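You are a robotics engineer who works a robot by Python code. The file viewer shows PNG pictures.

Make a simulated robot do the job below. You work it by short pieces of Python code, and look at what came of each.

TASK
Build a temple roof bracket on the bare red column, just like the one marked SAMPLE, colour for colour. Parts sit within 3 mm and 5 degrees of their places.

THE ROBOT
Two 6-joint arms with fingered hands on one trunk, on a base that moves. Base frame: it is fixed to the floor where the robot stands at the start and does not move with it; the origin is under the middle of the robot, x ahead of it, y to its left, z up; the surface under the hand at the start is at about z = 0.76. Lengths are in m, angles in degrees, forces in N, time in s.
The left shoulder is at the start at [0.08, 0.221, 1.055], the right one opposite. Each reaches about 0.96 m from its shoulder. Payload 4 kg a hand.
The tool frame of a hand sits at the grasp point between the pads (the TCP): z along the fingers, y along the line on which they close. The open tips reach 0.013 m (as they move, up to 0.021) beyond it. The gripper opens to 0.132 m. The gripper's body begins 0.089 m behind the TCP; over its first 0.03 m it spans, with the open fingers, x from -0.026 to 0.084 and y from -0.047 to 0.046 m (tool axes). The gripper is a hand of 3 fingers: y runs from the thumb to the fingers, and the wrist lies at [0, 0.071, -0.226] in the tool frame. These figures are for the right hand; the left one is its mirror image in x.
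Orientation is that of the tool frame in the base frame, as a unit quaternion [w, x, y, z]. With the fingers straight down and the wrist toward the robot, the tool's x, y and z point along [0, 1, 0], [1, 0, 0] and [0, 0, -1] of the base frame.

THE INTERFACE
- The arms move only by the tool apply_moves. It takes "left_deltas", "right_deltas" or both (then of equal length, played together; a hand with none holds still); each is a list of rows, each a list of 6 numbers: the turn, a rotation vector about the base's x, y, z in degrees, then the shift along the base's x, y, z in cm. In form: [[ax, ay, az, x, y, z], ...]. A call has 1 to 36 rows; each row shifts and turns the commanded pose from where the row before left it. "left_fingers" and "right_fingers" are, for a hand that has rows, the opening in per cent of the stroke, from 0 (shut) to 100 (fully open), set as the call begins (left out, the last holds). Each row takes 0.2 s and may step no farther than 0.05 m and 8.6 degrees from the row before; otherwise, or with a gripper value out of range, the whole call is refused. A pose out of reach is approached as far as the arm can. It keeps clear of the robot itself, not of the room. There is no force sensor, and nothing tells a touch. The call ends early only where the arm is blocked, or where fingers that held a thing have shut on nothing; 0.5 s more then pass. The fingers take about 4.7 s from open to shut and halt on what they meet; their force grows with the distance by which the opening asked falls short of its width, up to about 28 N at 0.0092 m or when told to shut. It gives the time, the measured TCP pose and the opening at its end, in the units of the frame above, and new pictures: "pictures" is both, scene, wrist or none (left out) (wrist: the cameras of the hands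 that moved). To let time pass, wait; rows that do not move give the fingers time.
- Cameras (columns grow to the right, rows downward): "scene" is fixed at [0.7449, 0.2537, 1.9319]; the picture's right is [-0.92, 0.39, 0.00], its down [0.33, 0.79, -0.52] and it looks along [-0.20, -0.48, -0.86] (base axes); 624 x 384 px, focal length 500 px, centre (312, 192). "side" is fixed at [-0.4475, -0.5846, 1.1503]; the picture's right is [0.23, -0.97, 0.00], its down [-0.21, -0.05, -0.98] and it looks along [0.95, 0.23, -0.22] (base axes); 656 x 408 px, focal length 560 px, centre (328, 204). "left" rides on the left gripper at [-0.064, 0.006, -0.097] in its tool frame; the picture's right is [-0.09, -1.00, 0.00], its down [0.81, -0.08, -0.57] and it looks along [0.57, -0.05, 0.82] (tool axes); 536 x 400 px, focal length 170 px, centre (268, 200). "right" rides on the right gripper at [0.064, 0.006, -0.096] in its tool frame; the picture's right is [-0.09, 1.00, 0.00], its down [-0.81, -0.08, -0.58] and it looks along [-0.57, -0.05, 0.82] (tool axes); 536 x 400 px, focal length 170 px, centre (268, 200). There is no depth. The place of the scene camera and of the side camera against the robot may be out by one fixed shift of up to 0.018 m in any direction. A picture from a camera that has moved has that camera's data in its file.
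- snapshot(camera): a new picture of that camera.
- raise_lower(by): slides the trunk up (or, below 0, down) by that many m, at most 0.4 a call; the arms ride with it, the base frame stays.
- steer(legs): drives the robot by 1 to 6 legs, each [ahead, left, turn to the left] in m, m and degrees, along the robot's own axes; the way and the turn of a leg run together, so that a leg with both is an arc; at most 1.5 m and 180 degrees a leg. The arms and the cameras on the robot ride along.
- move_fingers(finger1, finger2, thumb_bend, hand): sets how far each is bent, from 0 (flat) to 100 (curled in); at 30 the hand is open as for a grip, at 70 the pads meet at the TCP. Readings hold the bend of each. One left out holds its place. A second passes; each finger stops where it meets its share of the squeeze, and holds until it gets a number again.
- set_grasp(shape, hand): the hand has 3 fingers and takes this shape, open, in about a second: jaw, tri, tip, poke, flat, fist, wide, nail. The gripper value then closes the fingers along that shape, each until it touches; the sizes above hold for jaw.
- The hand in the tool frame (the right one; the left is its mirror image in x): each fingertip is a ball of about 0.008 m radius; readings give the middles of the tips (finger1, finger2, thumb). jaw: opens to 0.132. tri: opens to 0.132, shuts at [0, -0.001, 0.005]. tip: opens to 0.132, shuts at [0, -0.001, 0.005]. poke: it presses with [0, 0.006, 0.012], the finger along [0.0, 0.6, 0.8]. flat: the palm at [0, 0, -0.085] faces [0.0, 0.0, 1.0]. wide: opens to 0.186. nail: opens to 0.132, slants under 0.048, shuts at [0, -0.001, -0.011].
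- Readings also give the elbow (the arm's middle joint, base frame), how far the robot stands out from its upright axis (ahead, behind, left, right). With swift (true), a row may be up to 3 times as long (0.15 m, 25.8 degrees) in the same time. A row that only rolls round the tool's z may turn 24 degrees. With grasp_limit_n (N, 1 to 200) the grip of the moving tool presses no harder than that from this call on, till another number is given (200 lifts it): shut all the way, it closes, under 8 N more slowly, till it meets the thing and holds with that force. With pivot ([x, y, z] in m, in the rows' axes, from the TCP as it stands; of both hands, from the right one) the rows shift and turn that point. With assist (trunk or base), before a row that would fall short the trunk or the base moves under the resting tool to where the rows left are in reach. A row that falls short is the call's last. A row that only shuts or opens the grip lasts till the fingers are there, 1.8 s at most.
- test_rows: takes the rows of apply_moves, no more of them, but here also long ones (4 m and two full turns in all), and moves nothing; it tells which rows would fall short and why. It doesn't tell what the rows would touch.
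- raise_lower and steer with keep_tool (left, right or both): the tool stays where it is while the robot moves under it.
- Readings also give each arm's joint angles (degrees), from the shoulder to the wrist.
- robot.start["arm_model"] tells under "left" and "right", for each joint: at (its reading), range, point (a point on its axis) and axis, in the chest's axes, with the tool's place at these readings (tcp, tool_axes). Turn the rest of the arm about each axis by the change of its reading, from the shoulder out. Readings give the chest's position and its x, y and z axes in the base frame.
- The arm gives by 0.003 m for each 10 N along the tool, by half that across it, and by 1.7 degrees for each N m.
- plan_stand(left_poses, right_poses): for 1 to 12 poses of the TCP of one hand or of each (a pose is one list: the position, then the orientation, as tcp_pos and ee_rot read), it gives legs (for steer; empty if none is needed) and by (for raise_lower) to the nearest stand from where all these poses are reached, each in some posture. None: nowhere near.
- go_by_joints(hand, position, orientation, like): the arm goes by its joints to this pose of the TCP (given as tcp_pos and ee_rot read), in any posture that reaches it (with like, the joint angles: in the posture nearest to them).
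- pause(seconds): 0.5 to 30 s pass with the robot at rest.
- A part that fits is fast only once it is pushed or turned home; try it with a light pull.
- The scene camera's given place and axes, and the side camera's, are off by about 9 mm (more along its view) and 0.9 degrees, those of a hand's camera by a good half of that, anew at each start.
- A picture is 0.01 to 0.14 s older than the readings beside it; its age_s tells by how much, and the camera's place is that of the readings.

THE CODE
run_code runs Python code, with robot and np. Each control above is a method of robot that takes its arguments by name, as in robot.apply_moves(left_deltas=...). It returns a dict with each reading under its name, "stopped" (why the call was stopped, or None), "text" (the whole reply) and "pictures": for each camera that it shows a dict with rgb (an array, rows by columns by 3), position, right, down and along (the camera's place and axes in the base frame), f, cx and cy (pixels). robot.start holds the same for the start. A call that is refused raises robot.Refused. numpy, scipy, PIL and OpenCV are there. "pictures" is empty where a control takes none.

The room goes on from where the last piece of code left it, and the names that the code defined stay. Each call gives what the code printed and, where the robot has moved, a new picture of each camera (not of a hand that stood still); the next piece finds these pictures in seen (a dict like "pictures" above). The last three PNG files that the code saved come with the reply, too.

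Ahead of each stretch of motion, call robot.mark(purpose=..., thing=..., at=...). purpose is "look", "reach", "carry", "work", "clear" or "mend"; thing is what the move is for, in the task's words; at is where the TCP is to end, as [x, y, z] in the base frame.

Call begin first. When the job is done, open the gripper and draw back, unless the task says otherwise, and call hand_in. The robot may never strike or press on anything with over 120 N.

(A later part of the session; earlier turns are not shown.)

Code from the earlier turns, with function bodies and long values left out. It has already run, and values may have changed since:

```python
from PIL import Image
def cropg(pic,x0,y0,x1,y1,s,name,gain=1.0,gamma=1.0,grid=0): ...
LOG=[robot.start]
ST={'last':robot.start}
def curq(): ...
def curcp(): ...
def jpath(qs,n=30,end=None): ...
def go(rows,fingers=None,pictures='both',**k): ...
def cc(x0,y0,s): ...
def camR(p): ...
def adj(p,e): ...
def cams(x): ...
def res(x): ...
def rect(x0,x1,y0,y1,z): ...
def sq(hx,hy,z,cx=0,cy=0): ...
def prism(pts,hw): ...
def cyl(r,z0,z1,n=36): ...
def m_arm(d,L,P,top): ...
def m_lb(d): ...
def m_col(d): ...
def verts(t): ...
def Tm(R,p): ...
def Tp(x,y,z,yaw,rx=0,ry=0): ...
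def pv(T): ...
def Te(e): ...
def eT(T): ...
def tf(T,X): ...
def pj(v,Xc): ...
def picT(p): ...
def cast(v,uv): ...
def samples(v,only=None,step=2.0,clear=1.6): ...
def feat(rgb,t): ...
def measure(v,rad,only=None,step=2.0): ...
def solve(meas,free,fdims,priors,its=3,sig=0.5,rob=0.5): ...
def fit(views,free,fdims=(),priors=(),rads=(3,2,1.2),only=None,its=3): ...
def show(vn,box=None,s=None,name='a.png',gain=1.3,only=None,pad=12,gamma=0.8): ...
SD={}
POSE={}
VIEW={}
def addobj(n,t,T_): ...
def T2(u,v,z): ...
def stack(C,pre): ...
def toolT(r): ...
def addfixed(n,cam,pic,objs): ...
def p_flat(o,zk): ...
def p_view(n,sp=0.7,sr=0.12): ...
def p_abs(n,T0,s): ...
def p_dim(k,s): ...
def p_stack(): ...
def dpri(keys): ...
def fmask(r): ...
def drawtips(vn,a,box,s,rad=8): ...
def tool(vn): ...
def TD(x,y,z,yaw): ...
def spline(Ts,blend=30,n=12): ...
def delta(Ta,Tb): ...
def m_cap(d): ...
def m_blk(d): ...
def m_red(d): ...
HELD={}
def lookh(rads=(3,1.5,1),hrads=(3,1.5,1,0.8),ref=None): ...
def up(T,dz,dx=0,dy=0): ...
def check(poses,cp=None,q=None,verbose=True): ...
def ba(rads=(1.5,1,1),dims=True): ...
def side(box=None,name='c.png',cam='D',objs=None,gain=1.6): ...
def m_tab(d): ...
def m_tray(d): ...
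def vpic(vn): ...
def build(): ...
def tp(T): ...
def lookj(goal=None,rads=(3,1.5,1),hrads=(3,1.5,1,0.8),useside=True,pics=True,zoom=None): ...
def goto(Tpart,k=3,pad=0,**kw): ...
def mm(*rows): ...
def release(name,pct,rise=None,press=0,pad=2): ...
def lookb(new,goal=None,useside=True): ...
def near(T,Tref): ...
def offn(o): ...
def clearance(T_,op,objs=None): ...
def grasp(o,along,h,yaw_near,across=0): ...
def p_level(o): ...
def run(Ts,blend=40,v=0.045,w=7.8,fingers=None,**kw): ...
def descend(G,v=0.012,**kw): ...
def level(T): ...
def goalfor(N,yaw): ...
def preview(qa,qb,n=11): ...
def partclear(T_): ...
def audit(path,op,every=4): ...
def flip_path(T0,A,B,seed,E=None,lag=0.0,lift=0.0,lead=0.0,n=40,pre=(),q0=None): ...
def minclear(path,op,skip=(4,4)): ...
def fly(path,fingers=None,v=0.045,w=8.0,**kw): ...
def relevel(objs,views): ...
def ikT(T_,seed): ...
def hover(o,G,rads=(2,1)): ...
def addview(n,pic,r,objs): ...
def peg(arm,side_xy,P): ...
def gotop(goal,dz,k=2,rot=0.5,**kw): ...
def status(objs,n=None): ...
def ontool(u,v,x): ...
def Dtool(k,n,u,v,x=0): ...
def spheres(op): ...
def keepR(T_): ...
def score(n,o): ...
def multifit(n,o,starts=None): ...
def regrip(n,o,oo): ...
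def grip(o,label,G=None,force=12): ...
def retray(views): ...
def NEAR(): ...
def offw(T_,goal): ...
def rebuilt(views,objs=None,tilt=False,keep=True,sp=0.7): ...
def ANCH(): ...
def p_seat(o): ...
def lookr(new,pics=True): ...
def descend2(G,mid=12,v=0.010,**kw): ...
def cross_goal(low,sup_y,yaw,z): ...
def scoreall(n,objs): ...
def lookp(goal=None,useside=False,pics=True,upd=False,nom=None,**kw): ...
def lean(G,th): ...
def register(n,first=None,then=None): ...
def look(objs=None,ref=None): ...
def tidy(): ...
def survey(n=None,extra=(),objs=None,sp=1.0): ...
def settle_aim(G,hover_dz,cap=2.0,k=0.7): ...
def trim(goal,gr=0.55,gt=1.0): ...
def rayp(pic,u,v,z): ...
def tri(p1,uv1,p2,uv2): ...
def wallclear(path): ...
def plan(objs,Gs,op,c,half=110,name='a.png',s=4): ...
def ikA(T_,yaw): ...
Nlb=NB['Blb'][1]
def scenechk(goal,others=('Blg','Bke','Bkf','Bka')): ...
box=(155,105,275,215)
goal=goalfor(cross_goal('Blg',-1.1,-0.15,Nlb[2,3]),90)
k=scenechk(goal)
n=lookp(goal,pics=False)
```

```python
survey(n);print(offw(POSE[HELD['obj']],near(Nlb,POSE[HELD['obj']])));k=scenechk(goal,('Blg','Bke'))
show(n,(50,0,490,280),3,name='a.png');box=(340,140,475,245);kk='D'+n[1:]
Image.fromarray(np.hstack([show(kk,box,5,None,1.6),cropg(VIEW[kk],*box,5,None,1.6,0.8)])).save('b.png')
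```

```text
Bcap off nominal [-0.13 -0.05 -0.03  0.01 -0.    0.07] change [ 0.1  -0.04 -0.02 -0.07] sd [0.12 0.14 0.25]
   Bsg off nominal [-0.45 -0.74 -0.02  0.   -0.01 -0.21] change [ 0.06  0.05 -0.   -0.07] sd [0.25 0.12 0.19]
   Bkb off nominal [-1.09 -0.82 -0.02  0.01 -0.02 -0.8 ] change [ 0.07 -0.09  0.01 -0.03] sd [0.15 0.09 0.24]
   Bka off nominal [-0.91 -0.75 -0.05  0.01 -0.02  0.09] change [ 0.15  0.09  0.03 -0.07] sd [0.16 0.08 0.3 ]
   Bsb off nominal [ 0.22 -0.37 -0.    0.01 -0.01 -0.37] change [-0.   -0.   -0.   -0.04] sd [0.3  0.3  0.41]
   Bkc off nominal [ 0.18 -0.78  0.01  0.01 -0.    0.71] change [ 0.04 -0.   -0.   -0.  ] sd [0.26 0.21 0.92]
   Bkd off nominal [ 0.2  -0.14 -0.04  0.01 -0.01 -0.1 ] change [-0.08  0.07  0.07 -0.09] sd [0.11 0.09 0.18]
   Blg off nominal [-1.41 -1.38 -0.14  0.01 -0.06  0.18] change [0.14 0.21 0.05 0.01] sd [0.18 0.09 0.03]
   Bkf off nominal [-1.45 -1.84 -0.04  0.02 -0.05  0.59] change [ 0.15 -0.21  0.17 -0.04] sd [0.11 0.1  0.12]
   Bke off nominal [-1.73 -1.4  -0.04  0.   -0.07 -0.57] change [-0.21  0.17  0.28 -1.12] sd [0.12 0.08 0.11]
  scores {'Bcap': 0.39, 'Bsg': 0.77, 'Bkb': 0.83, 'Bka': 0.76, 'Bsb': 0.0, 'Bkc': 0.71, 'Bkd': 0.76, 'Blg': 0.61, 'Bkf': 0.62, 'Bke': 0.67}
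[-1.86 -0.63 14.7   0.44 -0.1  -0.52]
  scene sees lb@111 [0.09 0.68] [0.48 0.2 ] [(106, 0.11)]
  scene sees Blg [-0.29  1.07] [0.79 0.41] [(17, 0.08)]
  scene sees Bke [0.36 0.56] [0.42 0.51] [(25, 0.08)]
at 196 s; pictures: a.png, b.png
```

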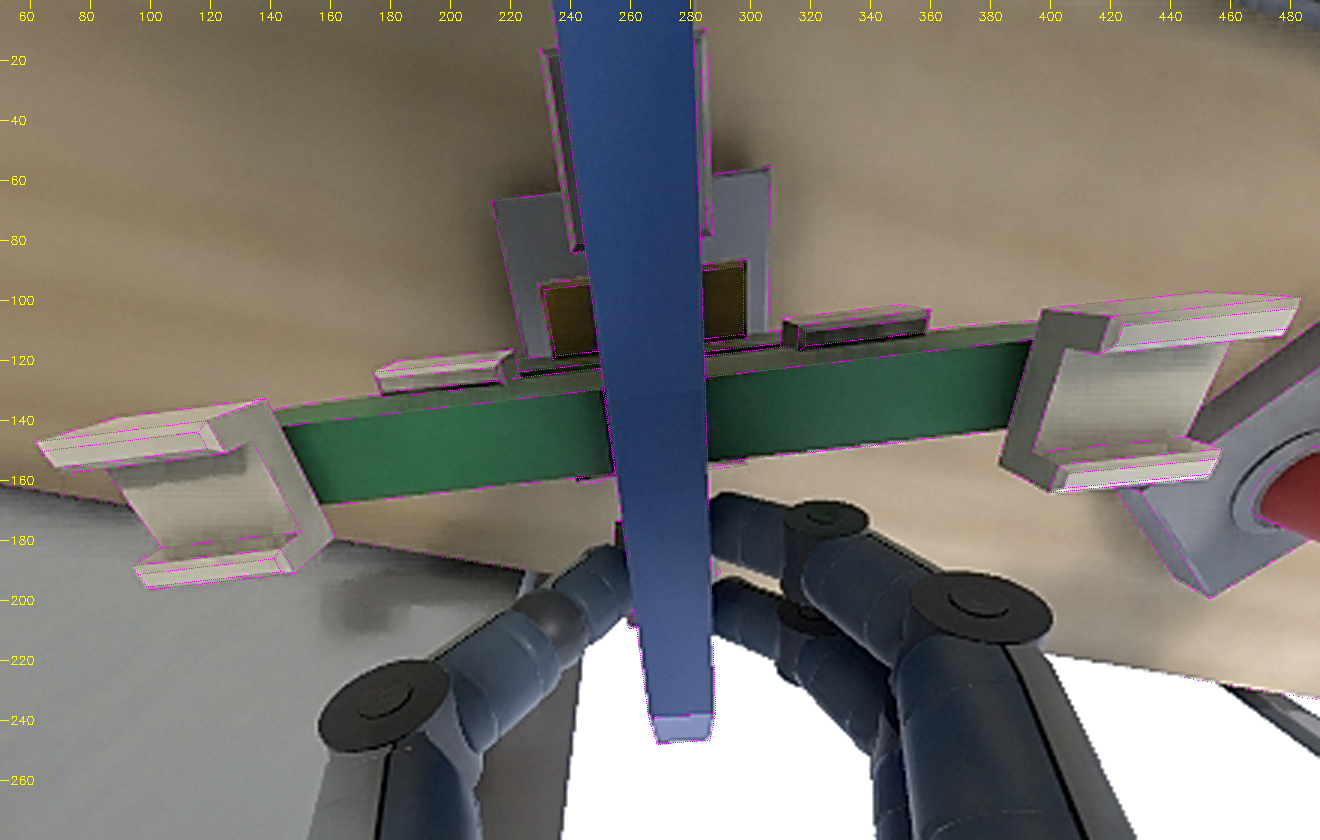

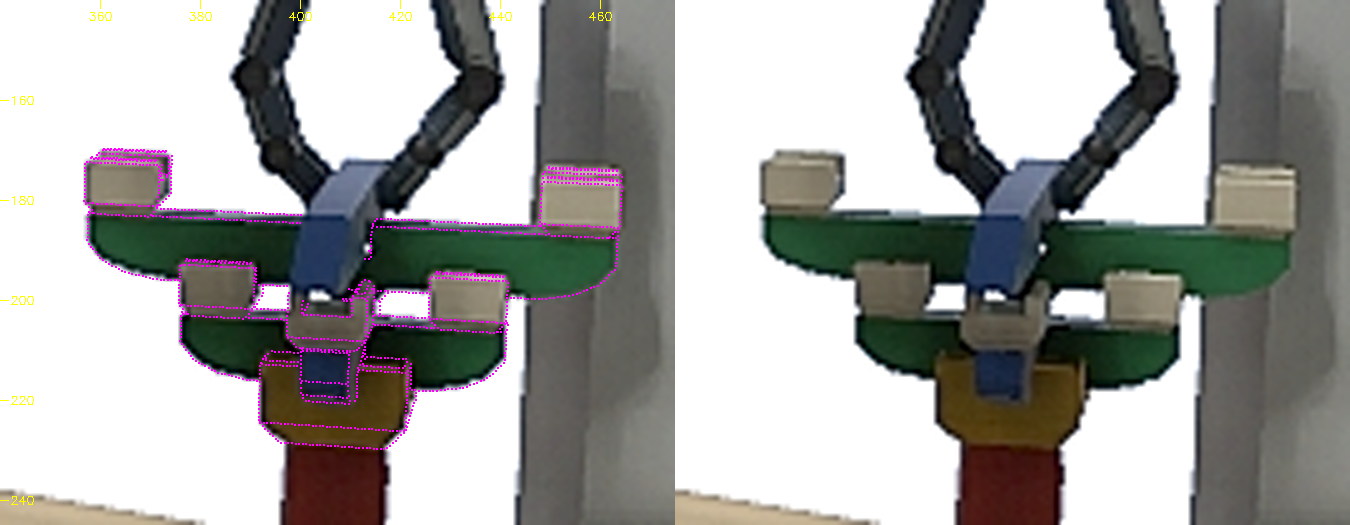

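```python
go(mm((0.65,-0.35,-0.2),(0.6,-0.3,-0.2)));n=lookp(goal,pics=False,upd=True,nom='Blb')
```

```text
#112 t 196.6 stopped None tcp [0.7138, -0.4953, 0.9557] rot [-0.008, 0.007, 1.0, 0.019] open 0.0153 q [18.5, 53.9, 0.0, 44.4, 143.9, 86.5, 70.6] chest [0.0035, -0.0005, 1.365] ['scene', 'right']
slip in hand [-0.07  0.06  0.06  0.24  0.11  0.03] sd [0.48 0.34 0.22 0.8  0.23 0.04] 
H112 reg [0.45, 0.45, 0.45, 0.45, 0.45, 0.45, 0.42, 0.46] tool [ 713.6  -495.23  956.49   89.04    0.92   -2.05] vs reading [ 0.21  0.09 -0.78  0.12 -0.01  0.14]
   Bcap off nominal [-0.12 -0.08 -0.02  0.01 -0.01  0.07] change [ 0.01 -0.03  0.01  0.  ] sd [0.13 0.14 0.25]
   Bsg off nominal [-0.24 -0.65 -0.03  0.01  0.   -0.17] change [ 0.07  0.03 -0.   -0.02] sd [0.25 0.1  0.14]
   Bkb off nominal [-0.48 -0.78 -0.02  0.01  0.   -0.87] change [-0.05 -0.03  0.01  0.01] sd [0.15 0.09 0.24]
   Bka off nominal [-0.35 -0.57 -0.02  0.01 -0.    0.22] change [-0.03  0.06  0.   -0.04] sd [0.15 0.08 0.29]
   Bsb off nominal [ 0.22 -0.37 -0.    0.01 -0.01 -0.4 ] change [-0.01  0.   -0.   -0.03] sd [0.3  0.3  0.42]
   Bkc off nominal [ 0.18 -0.77  0.01  0.01 -0.    0.79] change [0.   0.01 0.   0.08] sd [0.25 0.21 0.91]
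   Bkd off nominal [ 0.14 -0.08 -0.07  0.01 -0.01  0.01] change [-0.13  0.04  0.04 -0.05] sd [0.11 0.09 0.19]
   Blg off nominal [-0.68 -1.47 -0.13  0.01  0.02  0.19] change [-0.02  0.11  0.03 -0.01] sd [0.23 0.08 0.03]
   Bkf off nominal [-0.3  -1.76 -0.1   0.03  0.01  0.65] change [-0.05 -0.15  0.14 -0.02] sd [0.11 0.1  0.12]
   Bke off nominal [-0.6  -1.38 -0.14 -0.01  0.01 -0.69] change [-0.01  0.16  0.13 -0.01] sd [0.12 0.08 0.1 ]
  scores {'Bcap': 0.33, 'Bsg': 0.84, 'Bkb': 0.8, 'Bka': 0.81, 'Bsb': 0.0, 'Bkc': 0.68, 'Bkd': 0.65, 'Blg': 0.69, 'Bkf': 0.67, 'Bke': 0.74}
part - goal (base axes) [ 0.    0.24 14.7   0.63 -0.1  -0.32] score 0.85
part - nominal [-0.47 -0.85 14.7   0.63 -0.1  -0.47]
at 197 s; pictures: scene, side
```

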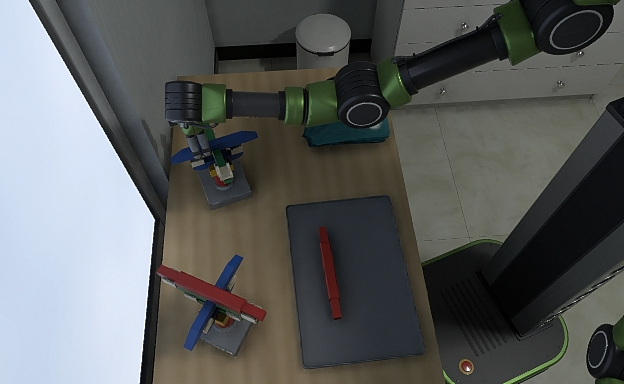

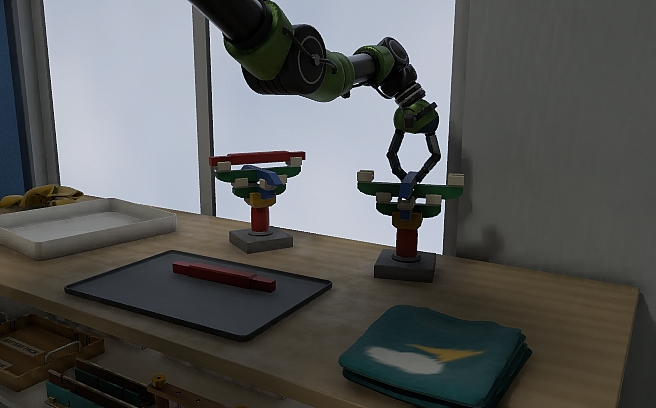

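```python
go([[-0.1,0,0.05,0,-0.025,-0.19],[-0.1,0,0.05,0,0,-0.19]]);n=lookp(goal,pics=False,upd=True,nom='Blb')
```

```text
#113 t 197.5 stopped None tcp [0.7149, -0.495, 0.9538] rot [-0.005, 0.004, 1.0, 0.017] open 0.0153 q [18.4, 53.5, 0.0, 44.6, 143.9, 85.8, 70.7] chest [0.0033, -0.0004, 1.365] ['scene', 'right']
slip in hand [ 0.15 -0.15  0.4  -0.21  0.82  0.11] sd [0.49 0.34 0.21 0.78 0.22 0.03] 
H113 reg [0.71, 0.71, 0.71, 0.71, 0.71, 0.71, 0.71, 0.71] tool [ 714.89 -494.7   953.76   89.55    0.51   -1.87] vs reading [ 0.01  0.3   0.05  0.08 -0.07 -0.02]
   Bcap off nominal [-0.15 -0.12 -0.04  0.01 -0.01  0.13] change [-0.03 -0.04 -0.02  0.06] sd [0.11 0.14 0.2 ]
   Bsg off nominal [-0.19 -0.6  -0.03  0.01  0.   -0.16] change [-0.05  0.02 -0.01 -0.01] sd [0.25 0.1  0.14]
   Bkb off nominal [-0.41 -0.67 -0.01  0.01  0.   -0.87] change [-0.05 -0.05  0.   -0.  ] sd [0.15 0.09 0.23]
   Bka off nominal [-0.28 -0.56 -0.03  0.01 -0.    0.14] change [-0.05  0.06  0.   -0.02] sd [0.14 0.08 0.24]
   Bsb off nominal [ 0.24 -0.37  0.    0.01 -0.   -0.25] change [-0.    0.    0.    0.14] sd [0.3  0.29 0.45]
   Bkc off nominal [ 0.24 -0.73  0.01  0.01 -0.    1.1 ] change [0.06 0.04 0.   0.31] sd [0.25 0.21 0.93]
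   Bkd off nominal [ 0.17 -0.03 -0.02  0.01 -0.01  0.08] change [-0.12  0.02  0.05  0.01] sd [0.11 0.09 0.18]
   Blg off nominal [-0.56 -1.41 -0.14  0.    0.02  0.18] change [-0.02  0.1   0.03 -0.01] sd [0.23 0.08 0.03]
   Bkf off nominal [-0.15 -1.68 -0.09  0.02  0.02  0.64] change [-0.05 -0.12  0.13 -0.02] sd [0.11 0.1  0.11]
   Bke off nominal [-0.44 -1.34 -0.17 -0.01  0.01 -0.66] change [-0.02  0.11  0.11 -0.01] sd [0.12 0.08 0.1 ]
  scores {'Bcap': 0.41, 'Bsg': 0.85, 'Bkb': 0.76, 'Bka': 0.87, 'Bsb': 0.0, 'Bkc': 0.67, 'Bkd': 0.72, 'Blg': 0.68, 'Bkf': 0.68, 'Bke': 0.73}
part - goal (base axes) [ 1.46  0.24 12.21  0.25  0.35  0.28] score 0.85
part - nominal [ 0.99 -0.85 12.21  0.25  0.35  0.13]
at 197 s; pictures: scene, side
```

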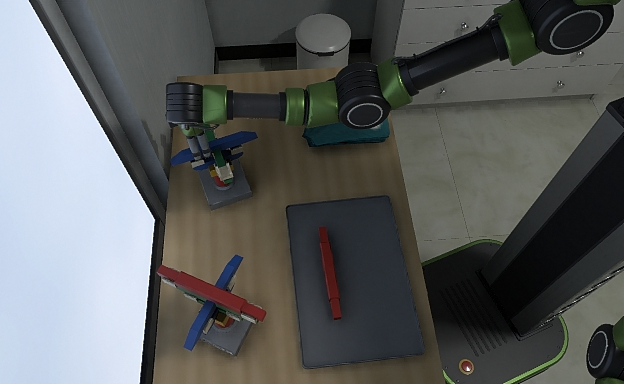

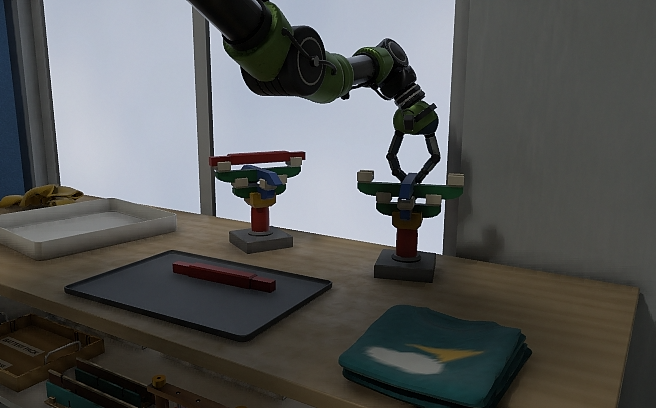

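```python
box=(215,105,325,185)
Image.fromarray(np.vstack([show(n,box,8,None,1.6),cropg(VIEW[n],*box,8,None,2.0,0.7)])).save('a.png')
kk='D'+n[1:];box=(375,155,445,225)
Image.fromarray(np.hstack([cropg(VIEW['D104'],*box,9,None,1.6,0.8),cropg(VIEW[kk],*box,9,None,1.6,0.8)])).save('b.png')
box=(235,120,305,190);Image.fromarray(np.hstack([show('H76',box,9,None,1.8),cropg(VIEW['H76'],*box,9,None,2.0,0.7)])).save('c.png')
print(ST['last']['right_fingertips'],LOG[-2]['right_fingertips'] if isinstance(LOG[-2],dict) else '')
```

```text
[[0.0121, 0.0157, 0.0052], [-0.0123, 0.0153, 0.0052], [0.0007, -0.0145, 0.003]] [[0.0121, 0.0157, 0.0052], [-0.0123, 0.0153, 0.0052], [0.0007, -0.0145, 0.003]]
at 197 s; pictures: a.png, b.png, c.png
```

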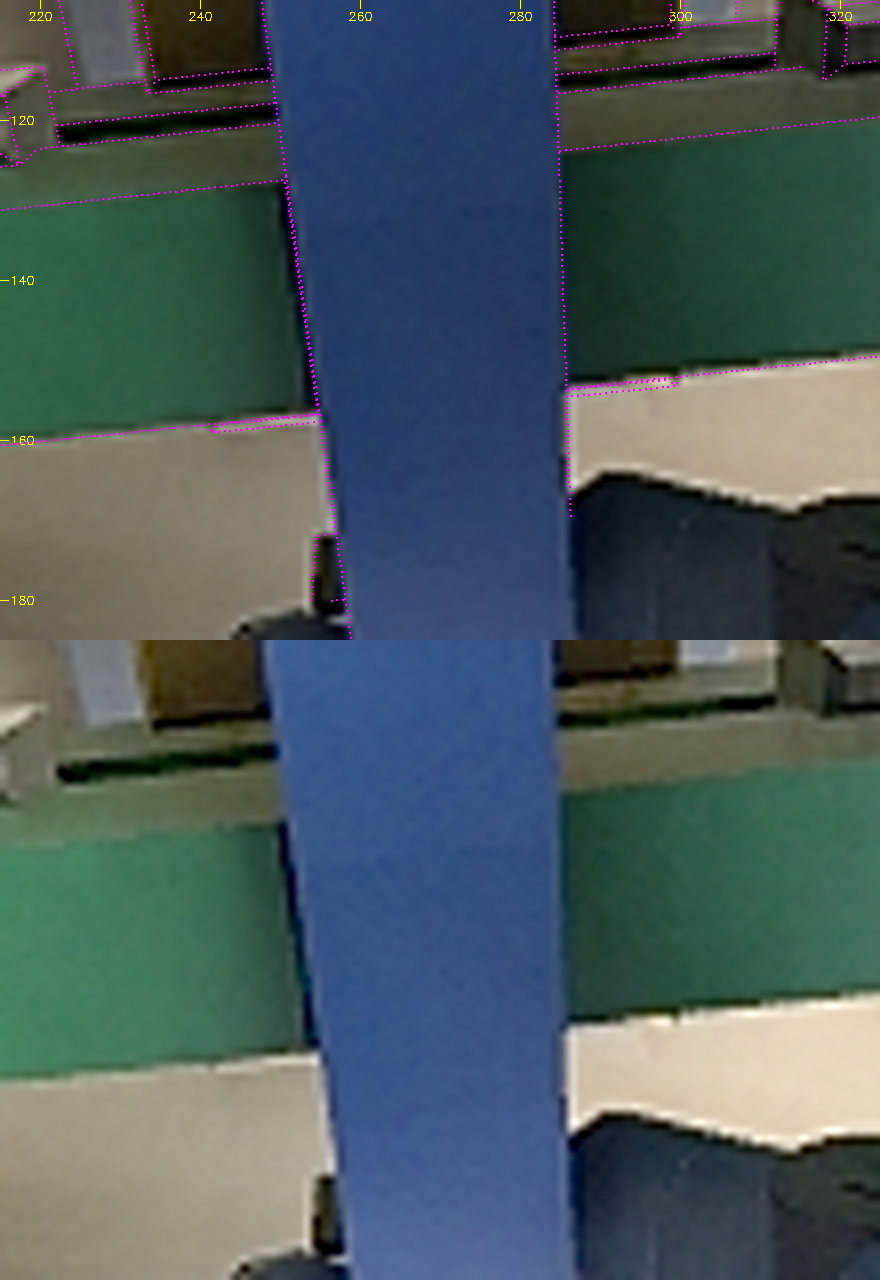

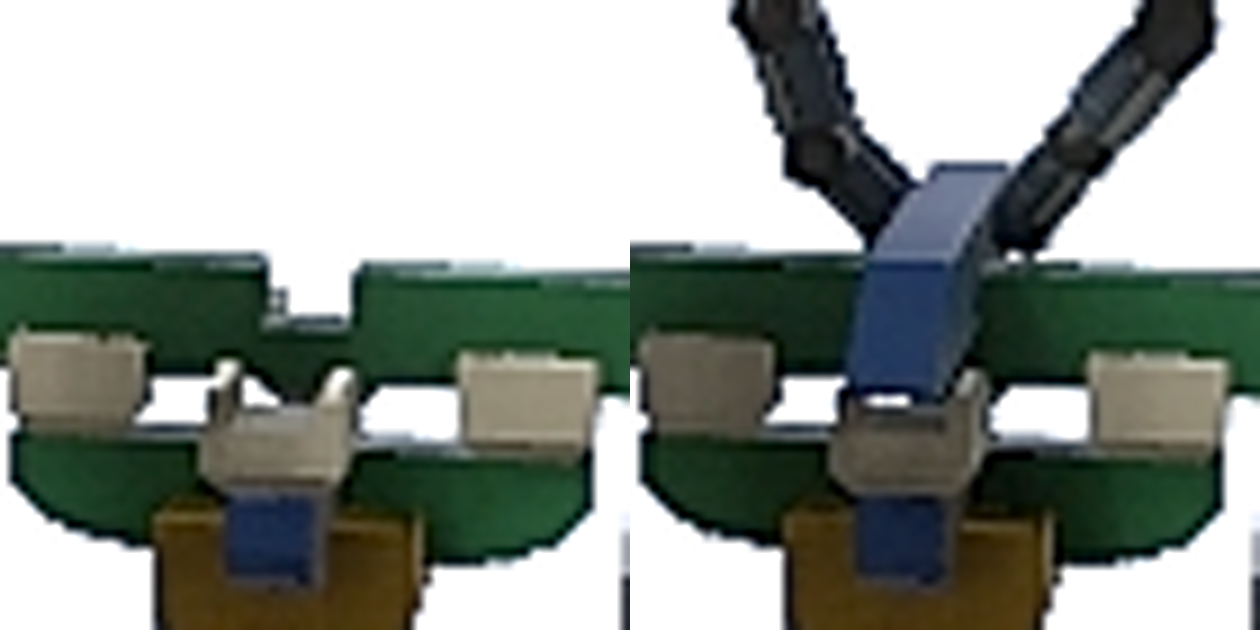

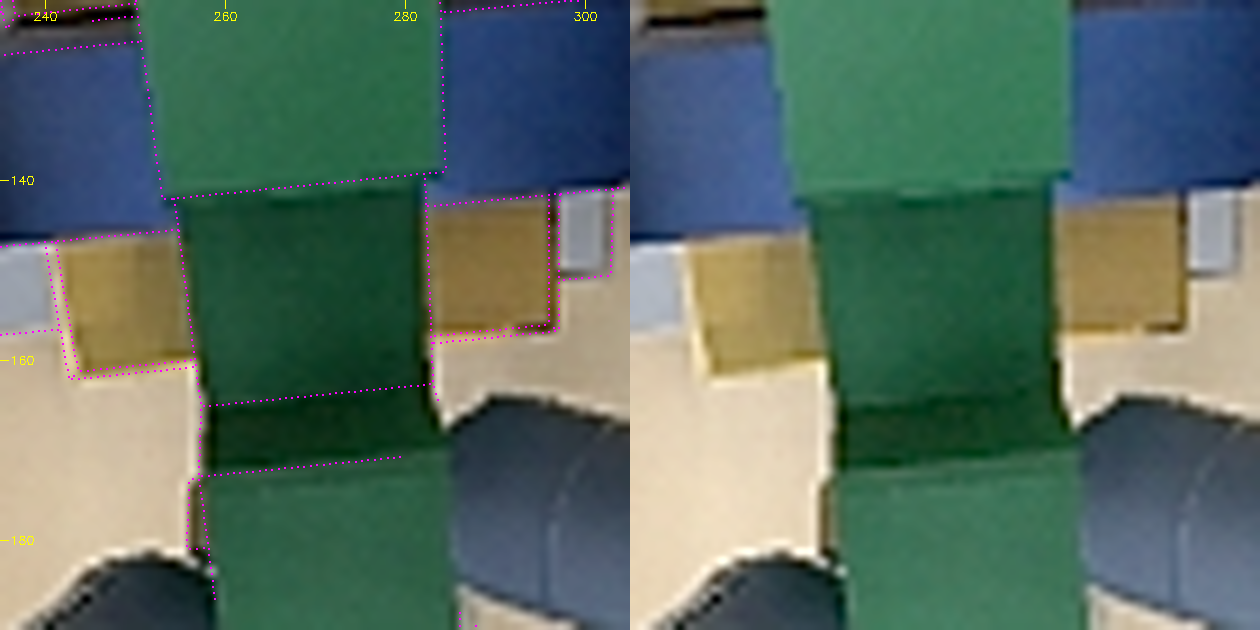

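```python
go(mm((-0.5,-0.6,0),(-0.2,0,-1.0)));n=lookp(goal,pics=False,upd=True,nom='Blb')
box=(215,105,325,185);Image.fromarray(np.vstack([show(n,box,8,None,1.6),cropg(VIEW[n],*box,8,None,2.0,0.7)])).save('a.png')
```

```text
#114 t 198.8 stopped None tcp [0.7126, -0.4959, 0.9516] rot [-0.005, 0.004, 1.0, 0.017] open 0.0153 q [18.5, 53.1, 0.0, 45.2, 143.9, 86.0, 70.4] chest [0.0035, -0.0005, 1.365] ['scene', 'right']
slip in hand [-0.    0.2   0.02  0.24 -0.57 -0.22] sd [0.52 0.35 0.24 0.81 0.25 0.04] 
H114 reg [0.61, 0.58, 0.57, 0.61, 0.58, 0.57, 0.65, 0.52] tool [ 713.4  -495.52  952.41   89.5     0.76   -1.94] vs reading [-0.79  0.41 -0.81  0.01  0.18  0.03]
   Bcap off nominal [-0.09 -0.06 -0.01  0.01 -0.    0.14] change [0.06 0.06 0.03 0.01] sd [0.12 0.15 0.26]
   Bsg off nominal [-0.39 -0.74 -0.03  0.01 -0.   -0.26] change [ 0.    0.03 -0.01 -0.03] sd [0.25 0.1  0.14]
   Bkb off nominal [-0.87 -0.71 -0.01  0.01 -0.01 -0.86] change [ 0.02 -0.05  0.01 -0.03] sd [0.16 0.09 0.22]
   Bka off nominal [-0.65 -0.74 -0.04  0.01 -0.02  0.06] change [ 0.06  0.16  0.03 -0.08] sd [0.15 0.08 0.25]
   Bsb off nominal [ 0.27 -0.37 -0.    0.01 -0.01 -0.38] change [-0.    0.   -0.   -0.13] sd [0.3  0.3  0.42]
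   Bkc off nominal [ 0.17 -0.63 -0.01  0.01 -0.01  0.75] change [-0.07  0.1  -0.02 -0.36] sd [0.26 0.2  0.85]
   Bkd off nominal [ 0.15 -0.13 -0.07  0.01 -0.   -0.03] change [-0.14  0.14  0.08 -0.05] sd [0.11 0.1  0.2 ]
   Blg off nominal [-0.96 -1.66 -0.17  0.01 -0.03  0.12] change [ 0.09  0.15  0.07 -0.02] sd [0.23 0.09 0.03]
   Bkf off nominal [-0.91 -1.97 -0.1   0.02 -0.03  0.55] change [ 0.05 -0.17  0.18  0.03] sd [0.12 0.1  0.11]
   Bke off nominal [-0.99 -1.56 -0.05 -0.   -0.03 -0.73] change [ 0.11  0.29  0.2  -0.03] sd [0.12 0.08 0.1 ]
  scores {'Bcap': 0.42, 'Bsg': 0.82, 'Bkb': 0.81, 'Bka': 0.81, 'Bsb': 0.0, 'Bkc': 0.62, 'Bkd': 0.73, 'Blg': 0.69, 'Bkf': 0.63, 'Bke': 0.71}
part - goal (base axes) [-0.73 -0.51 11.12  0.51 -0.12 -0.03] score 0.71
part - nominal [-1.2  -1.6  11.12  0.51 -0.12 -0.18]
at 199 s; pictures: scene, side, a.png
```

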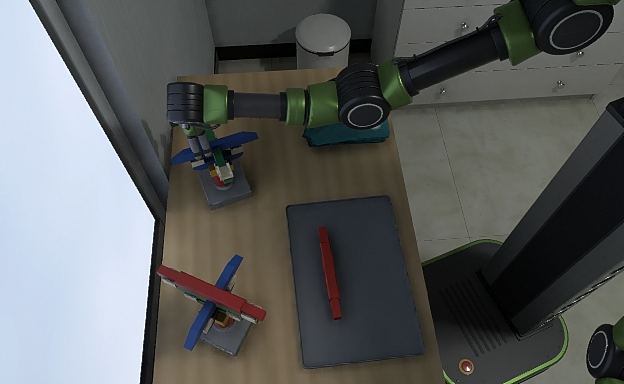

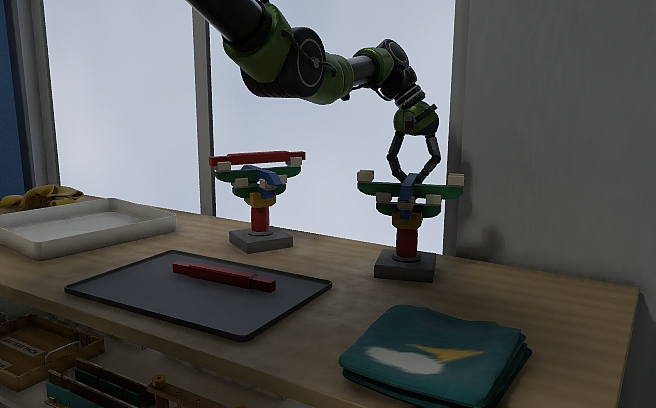

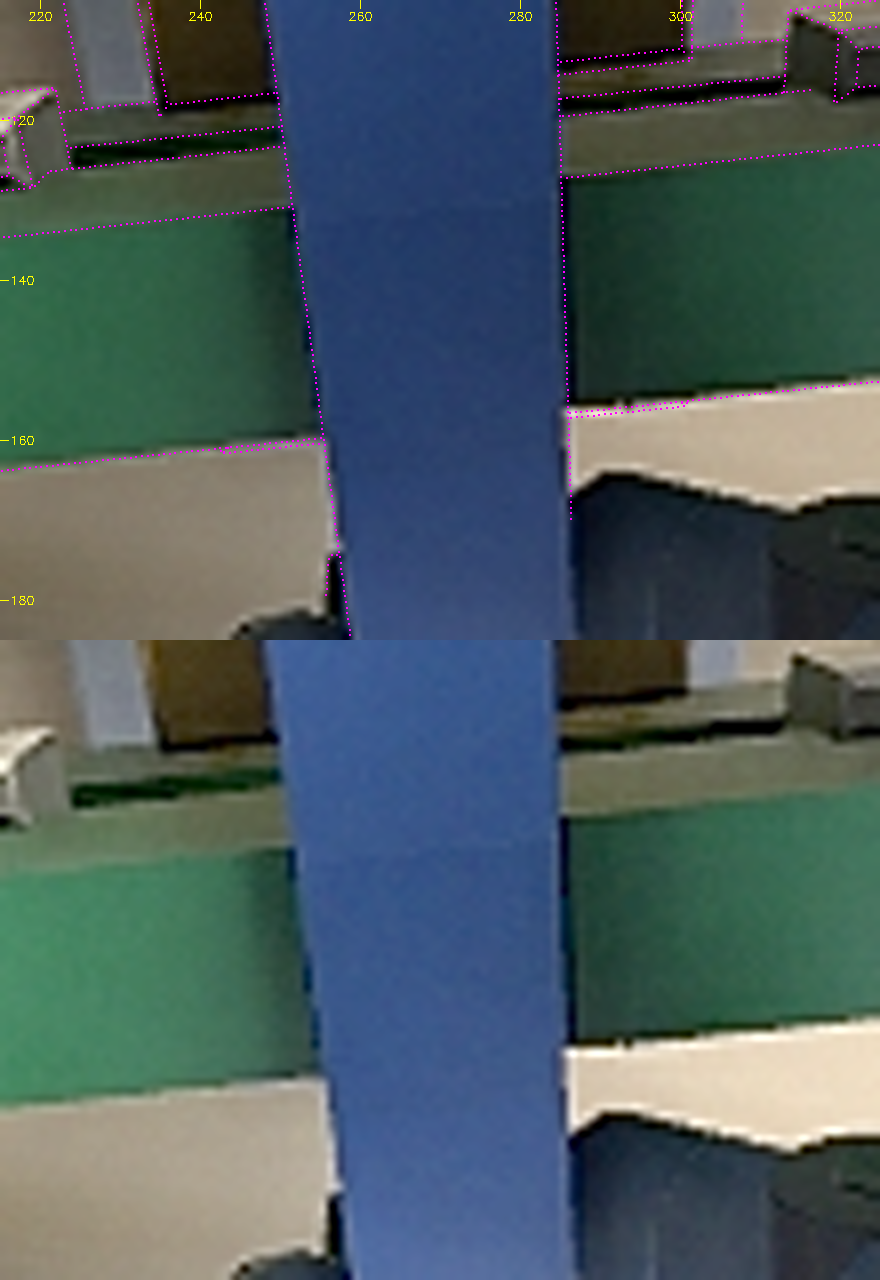

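```python
go(mm((0.25,0.3,-1.2),(0.15,0.9,-0.3)));n=lookp(goal,pics=False,upd=True,nom='Blb')
box=(215,105,325,185);Image.fromarray(np.vstack([show(n,box,8,None,1.6),cropg(VIEW[n],*box,8,None,2.0,0.7)])).save('a.png')
```

```text
#115 t 199.8 stopped None tcp [0.7134, -0.4952, 0.9518] rot [-0.005, 0.004, 1.0, 0.017] open 0.0153 q [18.4, 53.2, 0.0, 44.9, 143.8, 85.9, 70.6] chest [0.0035, -0.0005, 1.365] ['scene', 'right']
slip in hand [-0.07 -0.34 -0.4  -0.31 -0.17  0.3 ] sd [0.48 0.34 0.22 0.78 0.23 0.04] 
H115 reg [0.67, 0.68, 0.68, 0.68, 0.68, 0.67, 0.52, 0.68] tool [ 713.34 -494.61  952.54   89.46    0.51   -1.86] vs reading [ 0.07  0.61 -0.72  0.08 -0.07  0.08]
   Bcap off nominal [-0.1  -0.06 -0.03  0.01 -0.01  0.23] change [-0.02 -0.   -0.02  0.09] sd [0.12 0.15 0.24]
   Bsg off nominal [-0.23 -0.56 -0.03  0.01  0.   -0.3 ] change [-0.02  0.01  0.   -0.  ] sd [0.25 0.1  0.14]
   Bkb off nominal [-0.55 -0.61  0.    0.01  0.   -0.99] change [-0.02 -0.04  0.    0.01] sd [0.15 0.09 0.23]
   Bka off nominal [-0.29 -0.52 -0.03  0.01 -0.01  0.16] change [-0.02  0.06  0.   -0.04] sd [0.14 0.08 0.23]
   Bsb off nominal [ 0.21 -0.37 -0.    0.01 -0.01 -0.21] change [-0.   -0.01  0.    0.17] sd [0.3  0.3  0.46]
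   Bkc off nominal [ 0.19 -0.62  0.    0.01 -0.    1.2 ] change [0.02 0.01 0.01 0.46] sd [0.26 0.19 0.85]
   Bkd off nominal [ 0.18  0.03 -0.04  0.01 -0.01 -0.06] change [-0.07  0.02  0.05 -0.02] sd [0.11 0.09 0.18]
   Blg off nominal [-0.58 -1.38 -0.15  0.    0.01  0.11] change [ 0.01  0.07  0.03 -0.  ] sd [0.23 0.08 0.03]
   Bkf off nominal [-0.36 -1.65 -0.04  0.02  0.01  0.52] change [-0.01 -0.12  0.11 -0.02] sd [0.11 0.1  0.11]
   Bke off nominal [-0.4  -1.27 -0.17 -0.01  0.01 -0.79] change [ 0.01  0.1   0.1  -0.01] sd [0.12 0.08 0.1 ]
  scores {'Bcap': 0.35, 'Bsg': 0.85, 'Bkb': 0.79, 'Bka': 0.88, 'Bsb': 0.0, 'Bkc': 0.72, 'Bkd': 0.75, 'Blg': 0.71, 'Bkf': 0.66, 'Bke': 0.7}
part - goal (base axes) [ 0.14  0.38 10.62  0.17 -0.3   0.27] score 0.85
part - nominal [-0.33 -0.71 10.62  0.17 -0.3   0.12]
at 200 s; pictures: scene, side, a.png
```

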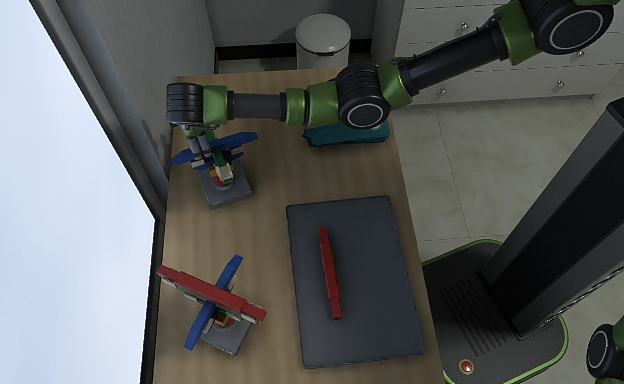

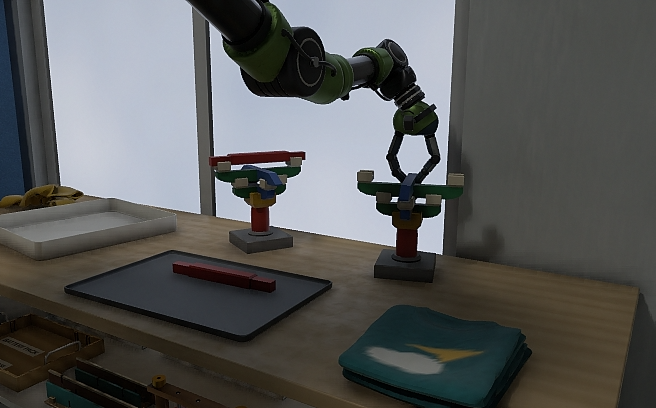

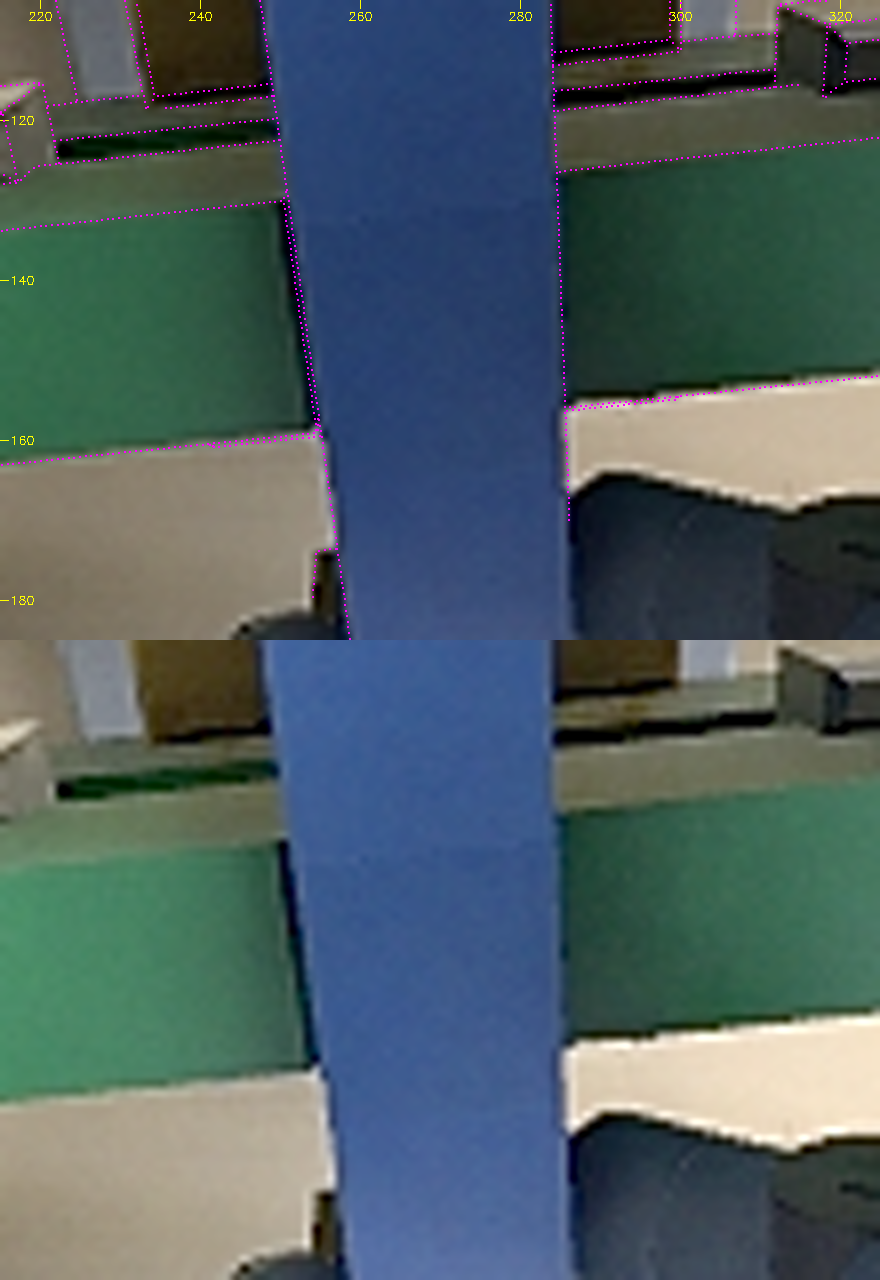

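```python
go([[0,0,-0.15,0,0.035,-0.15],[0,0,0,0,0,-0.25]]);n=lookp(goal,pics=True,upd=True,nom='Blb')
```

```text
#116 t 200.7 stopped None tcp [0.7129, -0.4934, 0.9473] rot [-0.005, 0.004, 1.0, 0.017] open 0.0153 q [18.3, 53.1, 0.0, 44.5, 143.8, 85.5, 71.0] chest [0.0034, -0.0006, 1.365] ['scene', 'right']
slip in hand [0.02 0.05 0.   0.23 0.15 0.03] sd [0.49 0.34 0.22 0.78 0.22 0.04] 
H116 reg [0.62, 0.62, 0.62, 0.62, 0.62, 0.62, 0.55, 0.62] tool [ 713.36 -493.44  947.95   89.45    0.69   -1.91] vs reading [-0.45 -0.01 -0.66  0.03  0.1   0.08]
   Bcap off nominal [-0.1  -0.05 -0.03  0.01 -0.01  0.23] change [-0.    0.01 -0.   -0.01] sd [0.11 0.13 0.2 ]
   Bsg off nominal [-0.17 -0.61 -0.05  0.    0.   -0.26] change [-0.02  0.03 -0.01 -0.01] sd [0.25 0.1  0.13]
   Bkb off nominal [-0.46 -0.69  0.    0.01  0.01 -0.91] change [-0.02 -0.09  0.01 -0.01] sd [0.16 0.09 0.22]
   Bka off nominal [-0.25 -0.64 -0.04  0.01 -0.    0.11] change [-0.    0.04  0.01  0.02] sd [0.15 0.08 0.26]
   Bsb off nominal [ 0.26 -0.37 -0.    0.01 -0.   -0.19] change [-0.   -0.    0.    0.01] sd [0.3  0.3  0.45]
   Bkc off nominal [ 0.13 -0.34 -0.01  0.01 -0.01  0.53] change [-0.06  0.28 -0.02 -0.67] sd [0.24 0.22 0.95]
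   Bkd off nominal [ 0.21 -0.08 -0.03  0.01 -0.    0.05] change [-0.11  0.    0.06 -0.03] sd [0.1  0.09 0.17]
   Blg off nominal [-0.6  -0.48 -0.18 -0.    0.02  0.17] change [ 0.01  0.07  0.07 -0.01] sd [0.23 0.08 0.03]
   Bkf off nominal [-0.24 -0.74 -0.1   0.02  0.02  0.63] change [-0.03 -0.15  0.17 -0.03] sd [0.11 0.1  0.1 ]
   Bke off nominal [-0.46 -0.36 -0.19 -0.02  0.01 -0.8 ] change [ 0.01  0.12  0.14 -0.02] sd [0.12 0.08 0.09]
  scores {'Bcap': 0.45, 'Bsg': 0.82, 'Bkb': 0.76, 'Bka': 0.83, 'Bsb': 0.0, 'Bkc': 0.48, 'Bkd': 0.71, 'Blg': 0.71, 'Bkf': 0.7, 'Bke': 0.71}
part - goal (base axes) [-0.26  1.4   6.08  0.43 -0.12  0.32] score 0.84
part - nominal [-0.73  0.31  6.08  0.43 -0.12  0.17]
at 201 s; pictures: scene, right, side, a.png, b.png
```

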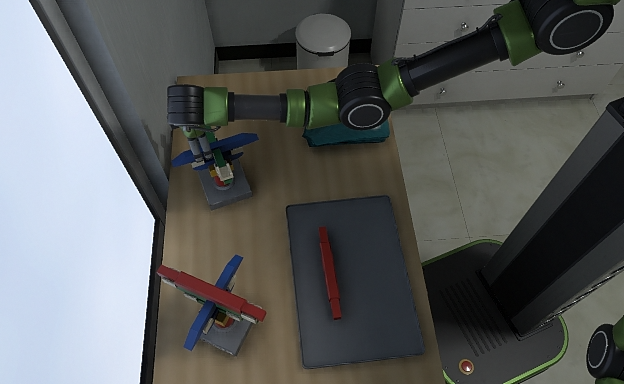

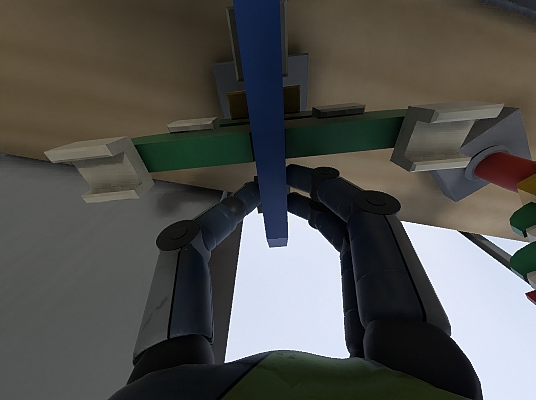

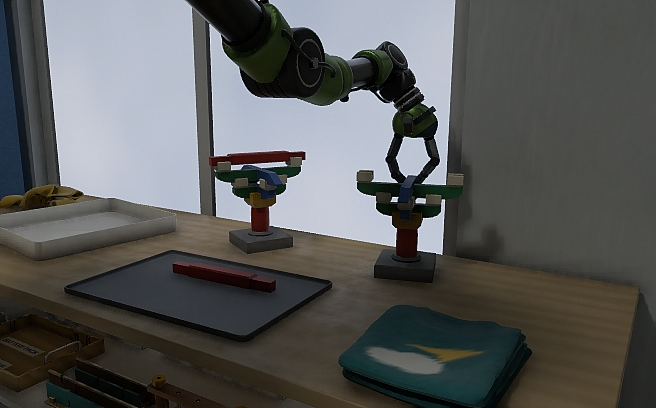

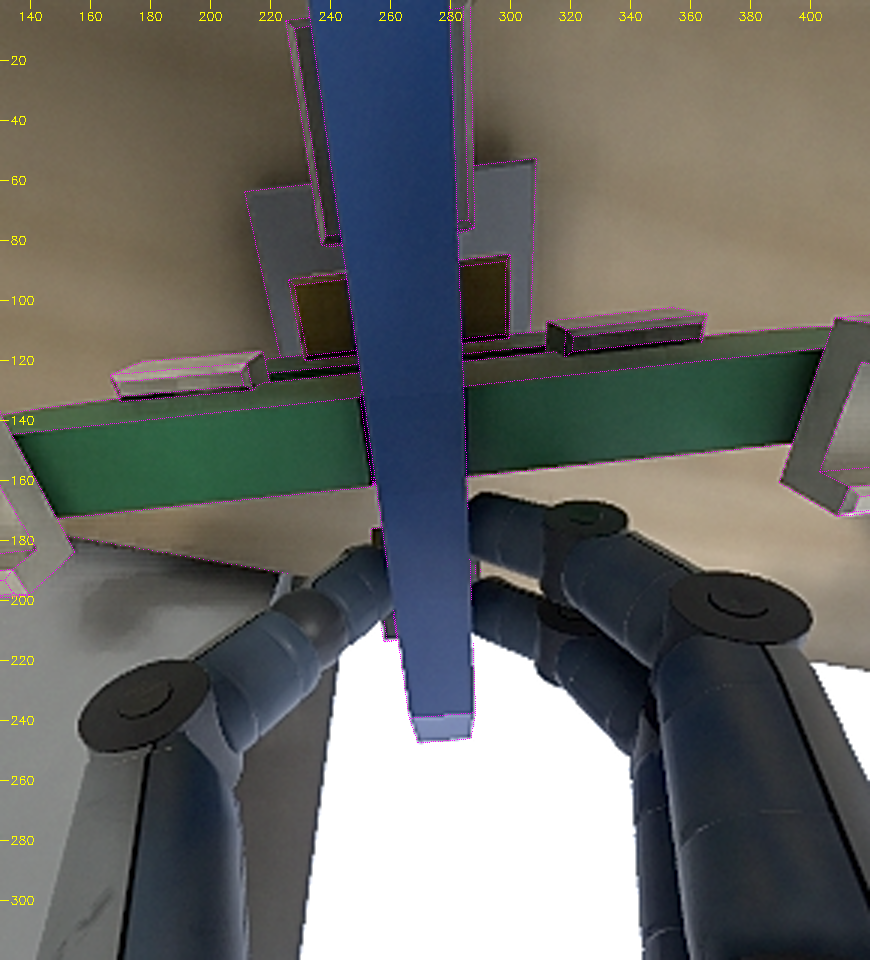

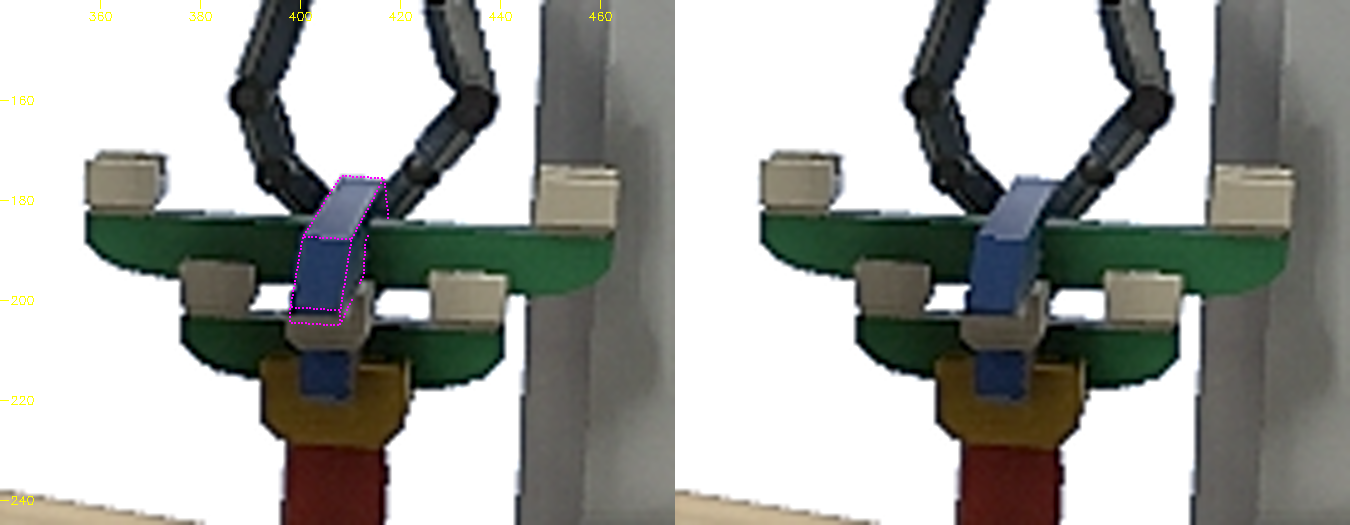

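```python
go(mm((0.1,-0.2,-2.6),(0.1,0,-2.4)));n=lookp(goal,pics=False,upd=True,nom='Blb');print(clearance(tool(n),15.3),clearance(tool(n),30))
```

```text
#117 t 201.5 stopped None tcp [0.7139, -0.4937, 0.9409] rot [-0.005, 0.004, 1.0, 0.017] open 0.0153 q [18.4, 52.9, 0.0, 43.8, 143.8, 84.8, 71.4] chest [0.0035, -0.0005, 1.365] ['scene', 'right']
slip in hand [-0.4   0.23  0.61  0.23  0.08 -0.2 ] sd [0.5  0.34 0.24 0.8  0.24 0.04] 
H117 reg [0.64, 0.65, 0.65, 0.5, 0.65, 0.65, 0.64, 0.38] tool [ 713.41 -494.17  942.13   89.53    0.78   -1.92] vs reading [ 0.5  -0.43 -1.24  0.02  0.2   0.01]
   Bcap off nominal [-0.08 -0.04 -0.03  0.01 -0.01  0.28] change [0.02 0.01 0.   0.06] sd [0.11 0.13 0.2 ]
   Bsg off nominal [-0.3  -0.61 -0.03  0.01 -0.   -0.27] change [ 0.01  0.01  0.01 -0.  ] sd [0.25 0.1  0.12]
   Bkb off nominal [-0.7  -0.68 -0.02  0.01 -0.01 -0.97] change [ 0.02 -0.12  0.02 -0.03] sd [0.15 0.09 0.21]
   Bka off nominal [-0.46 -0.56 -0.03  0.01 -0.01 -0.02] change [ 0.08  0.12  0.04 -0.06] sd [0.14 0.08 0.23]
   Bsb off nominal [ 0.23 -0.37  0.    0.01 -0.   -0.37] change [-0.    0.    0.   -0.18] sd [0.3  0.3  0.41]
   Bkc off nominal [ 0.02 -0.2  -0.02  0.01 -0.01  0.75] change [-0.11  0.14 -0.01  0.21] sd [0.24 0.21 0.96]
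   Bkd off nominal [ 0.22 -0.06 -0.05  0.01 -0.   -0.03] change [-0.1   0.01  0.12 -0.09] sd [0.11 0.09 0.16]
   Blg off nominal [-0.88 -0.45 -0.23  0.   -0.01  0.12] change [ 0.07  0.02  0.1  -0.01] sd [0.23 0.09 0.03]
   Bkf off nominal [-0.75 -0.69 -0.07  0.03 -0.02  0.55] change [ 0.03 -0.2   0.27 -0.03] sd [0.12 0.1  0.09]
   Bke off nominal [-0.85 -0.29 -0.09 -0.01 -0.04 -0.75] change [ 0.08  0.18  0.23 -0.03] sd [0.12 0.09 0.08]
  scores {'Bcap': 0.49, 'Bsg': 0.85, 'Bkb': 0.75, 'Bka': 0.83, 'Bsb': 0.0, 'Bkc': 0.57, 'Bkd': 0.78, 'Blg': 0.7, 'Bkf': 0.66, 'Bke': 0.66}
part - goal (base axes) [-1.05  0.94  1.1   0.65 -0.05  0.12] score 0.74
part - nominal [-1.52 -0.15  1.1   0.66 -0.05 -0.03]
{'Bkc': (1.7, 'th'), 'Blg': (4.4, 'f1'), 'Bka': (13.8, 'f1'), 'Bkb': (18.9, 'th'), 'Bsb': (20.6, 'f2')} {'Blg': (4.4, 'f1'), 'Bkc': (5.7, 'th'), 'Bka': (8.5, 'f1'), 'Bkb': (14.5, 'th'), 'Bke': (22.4, 'f1')}
at 201 s; pictures: scene, right, side
```

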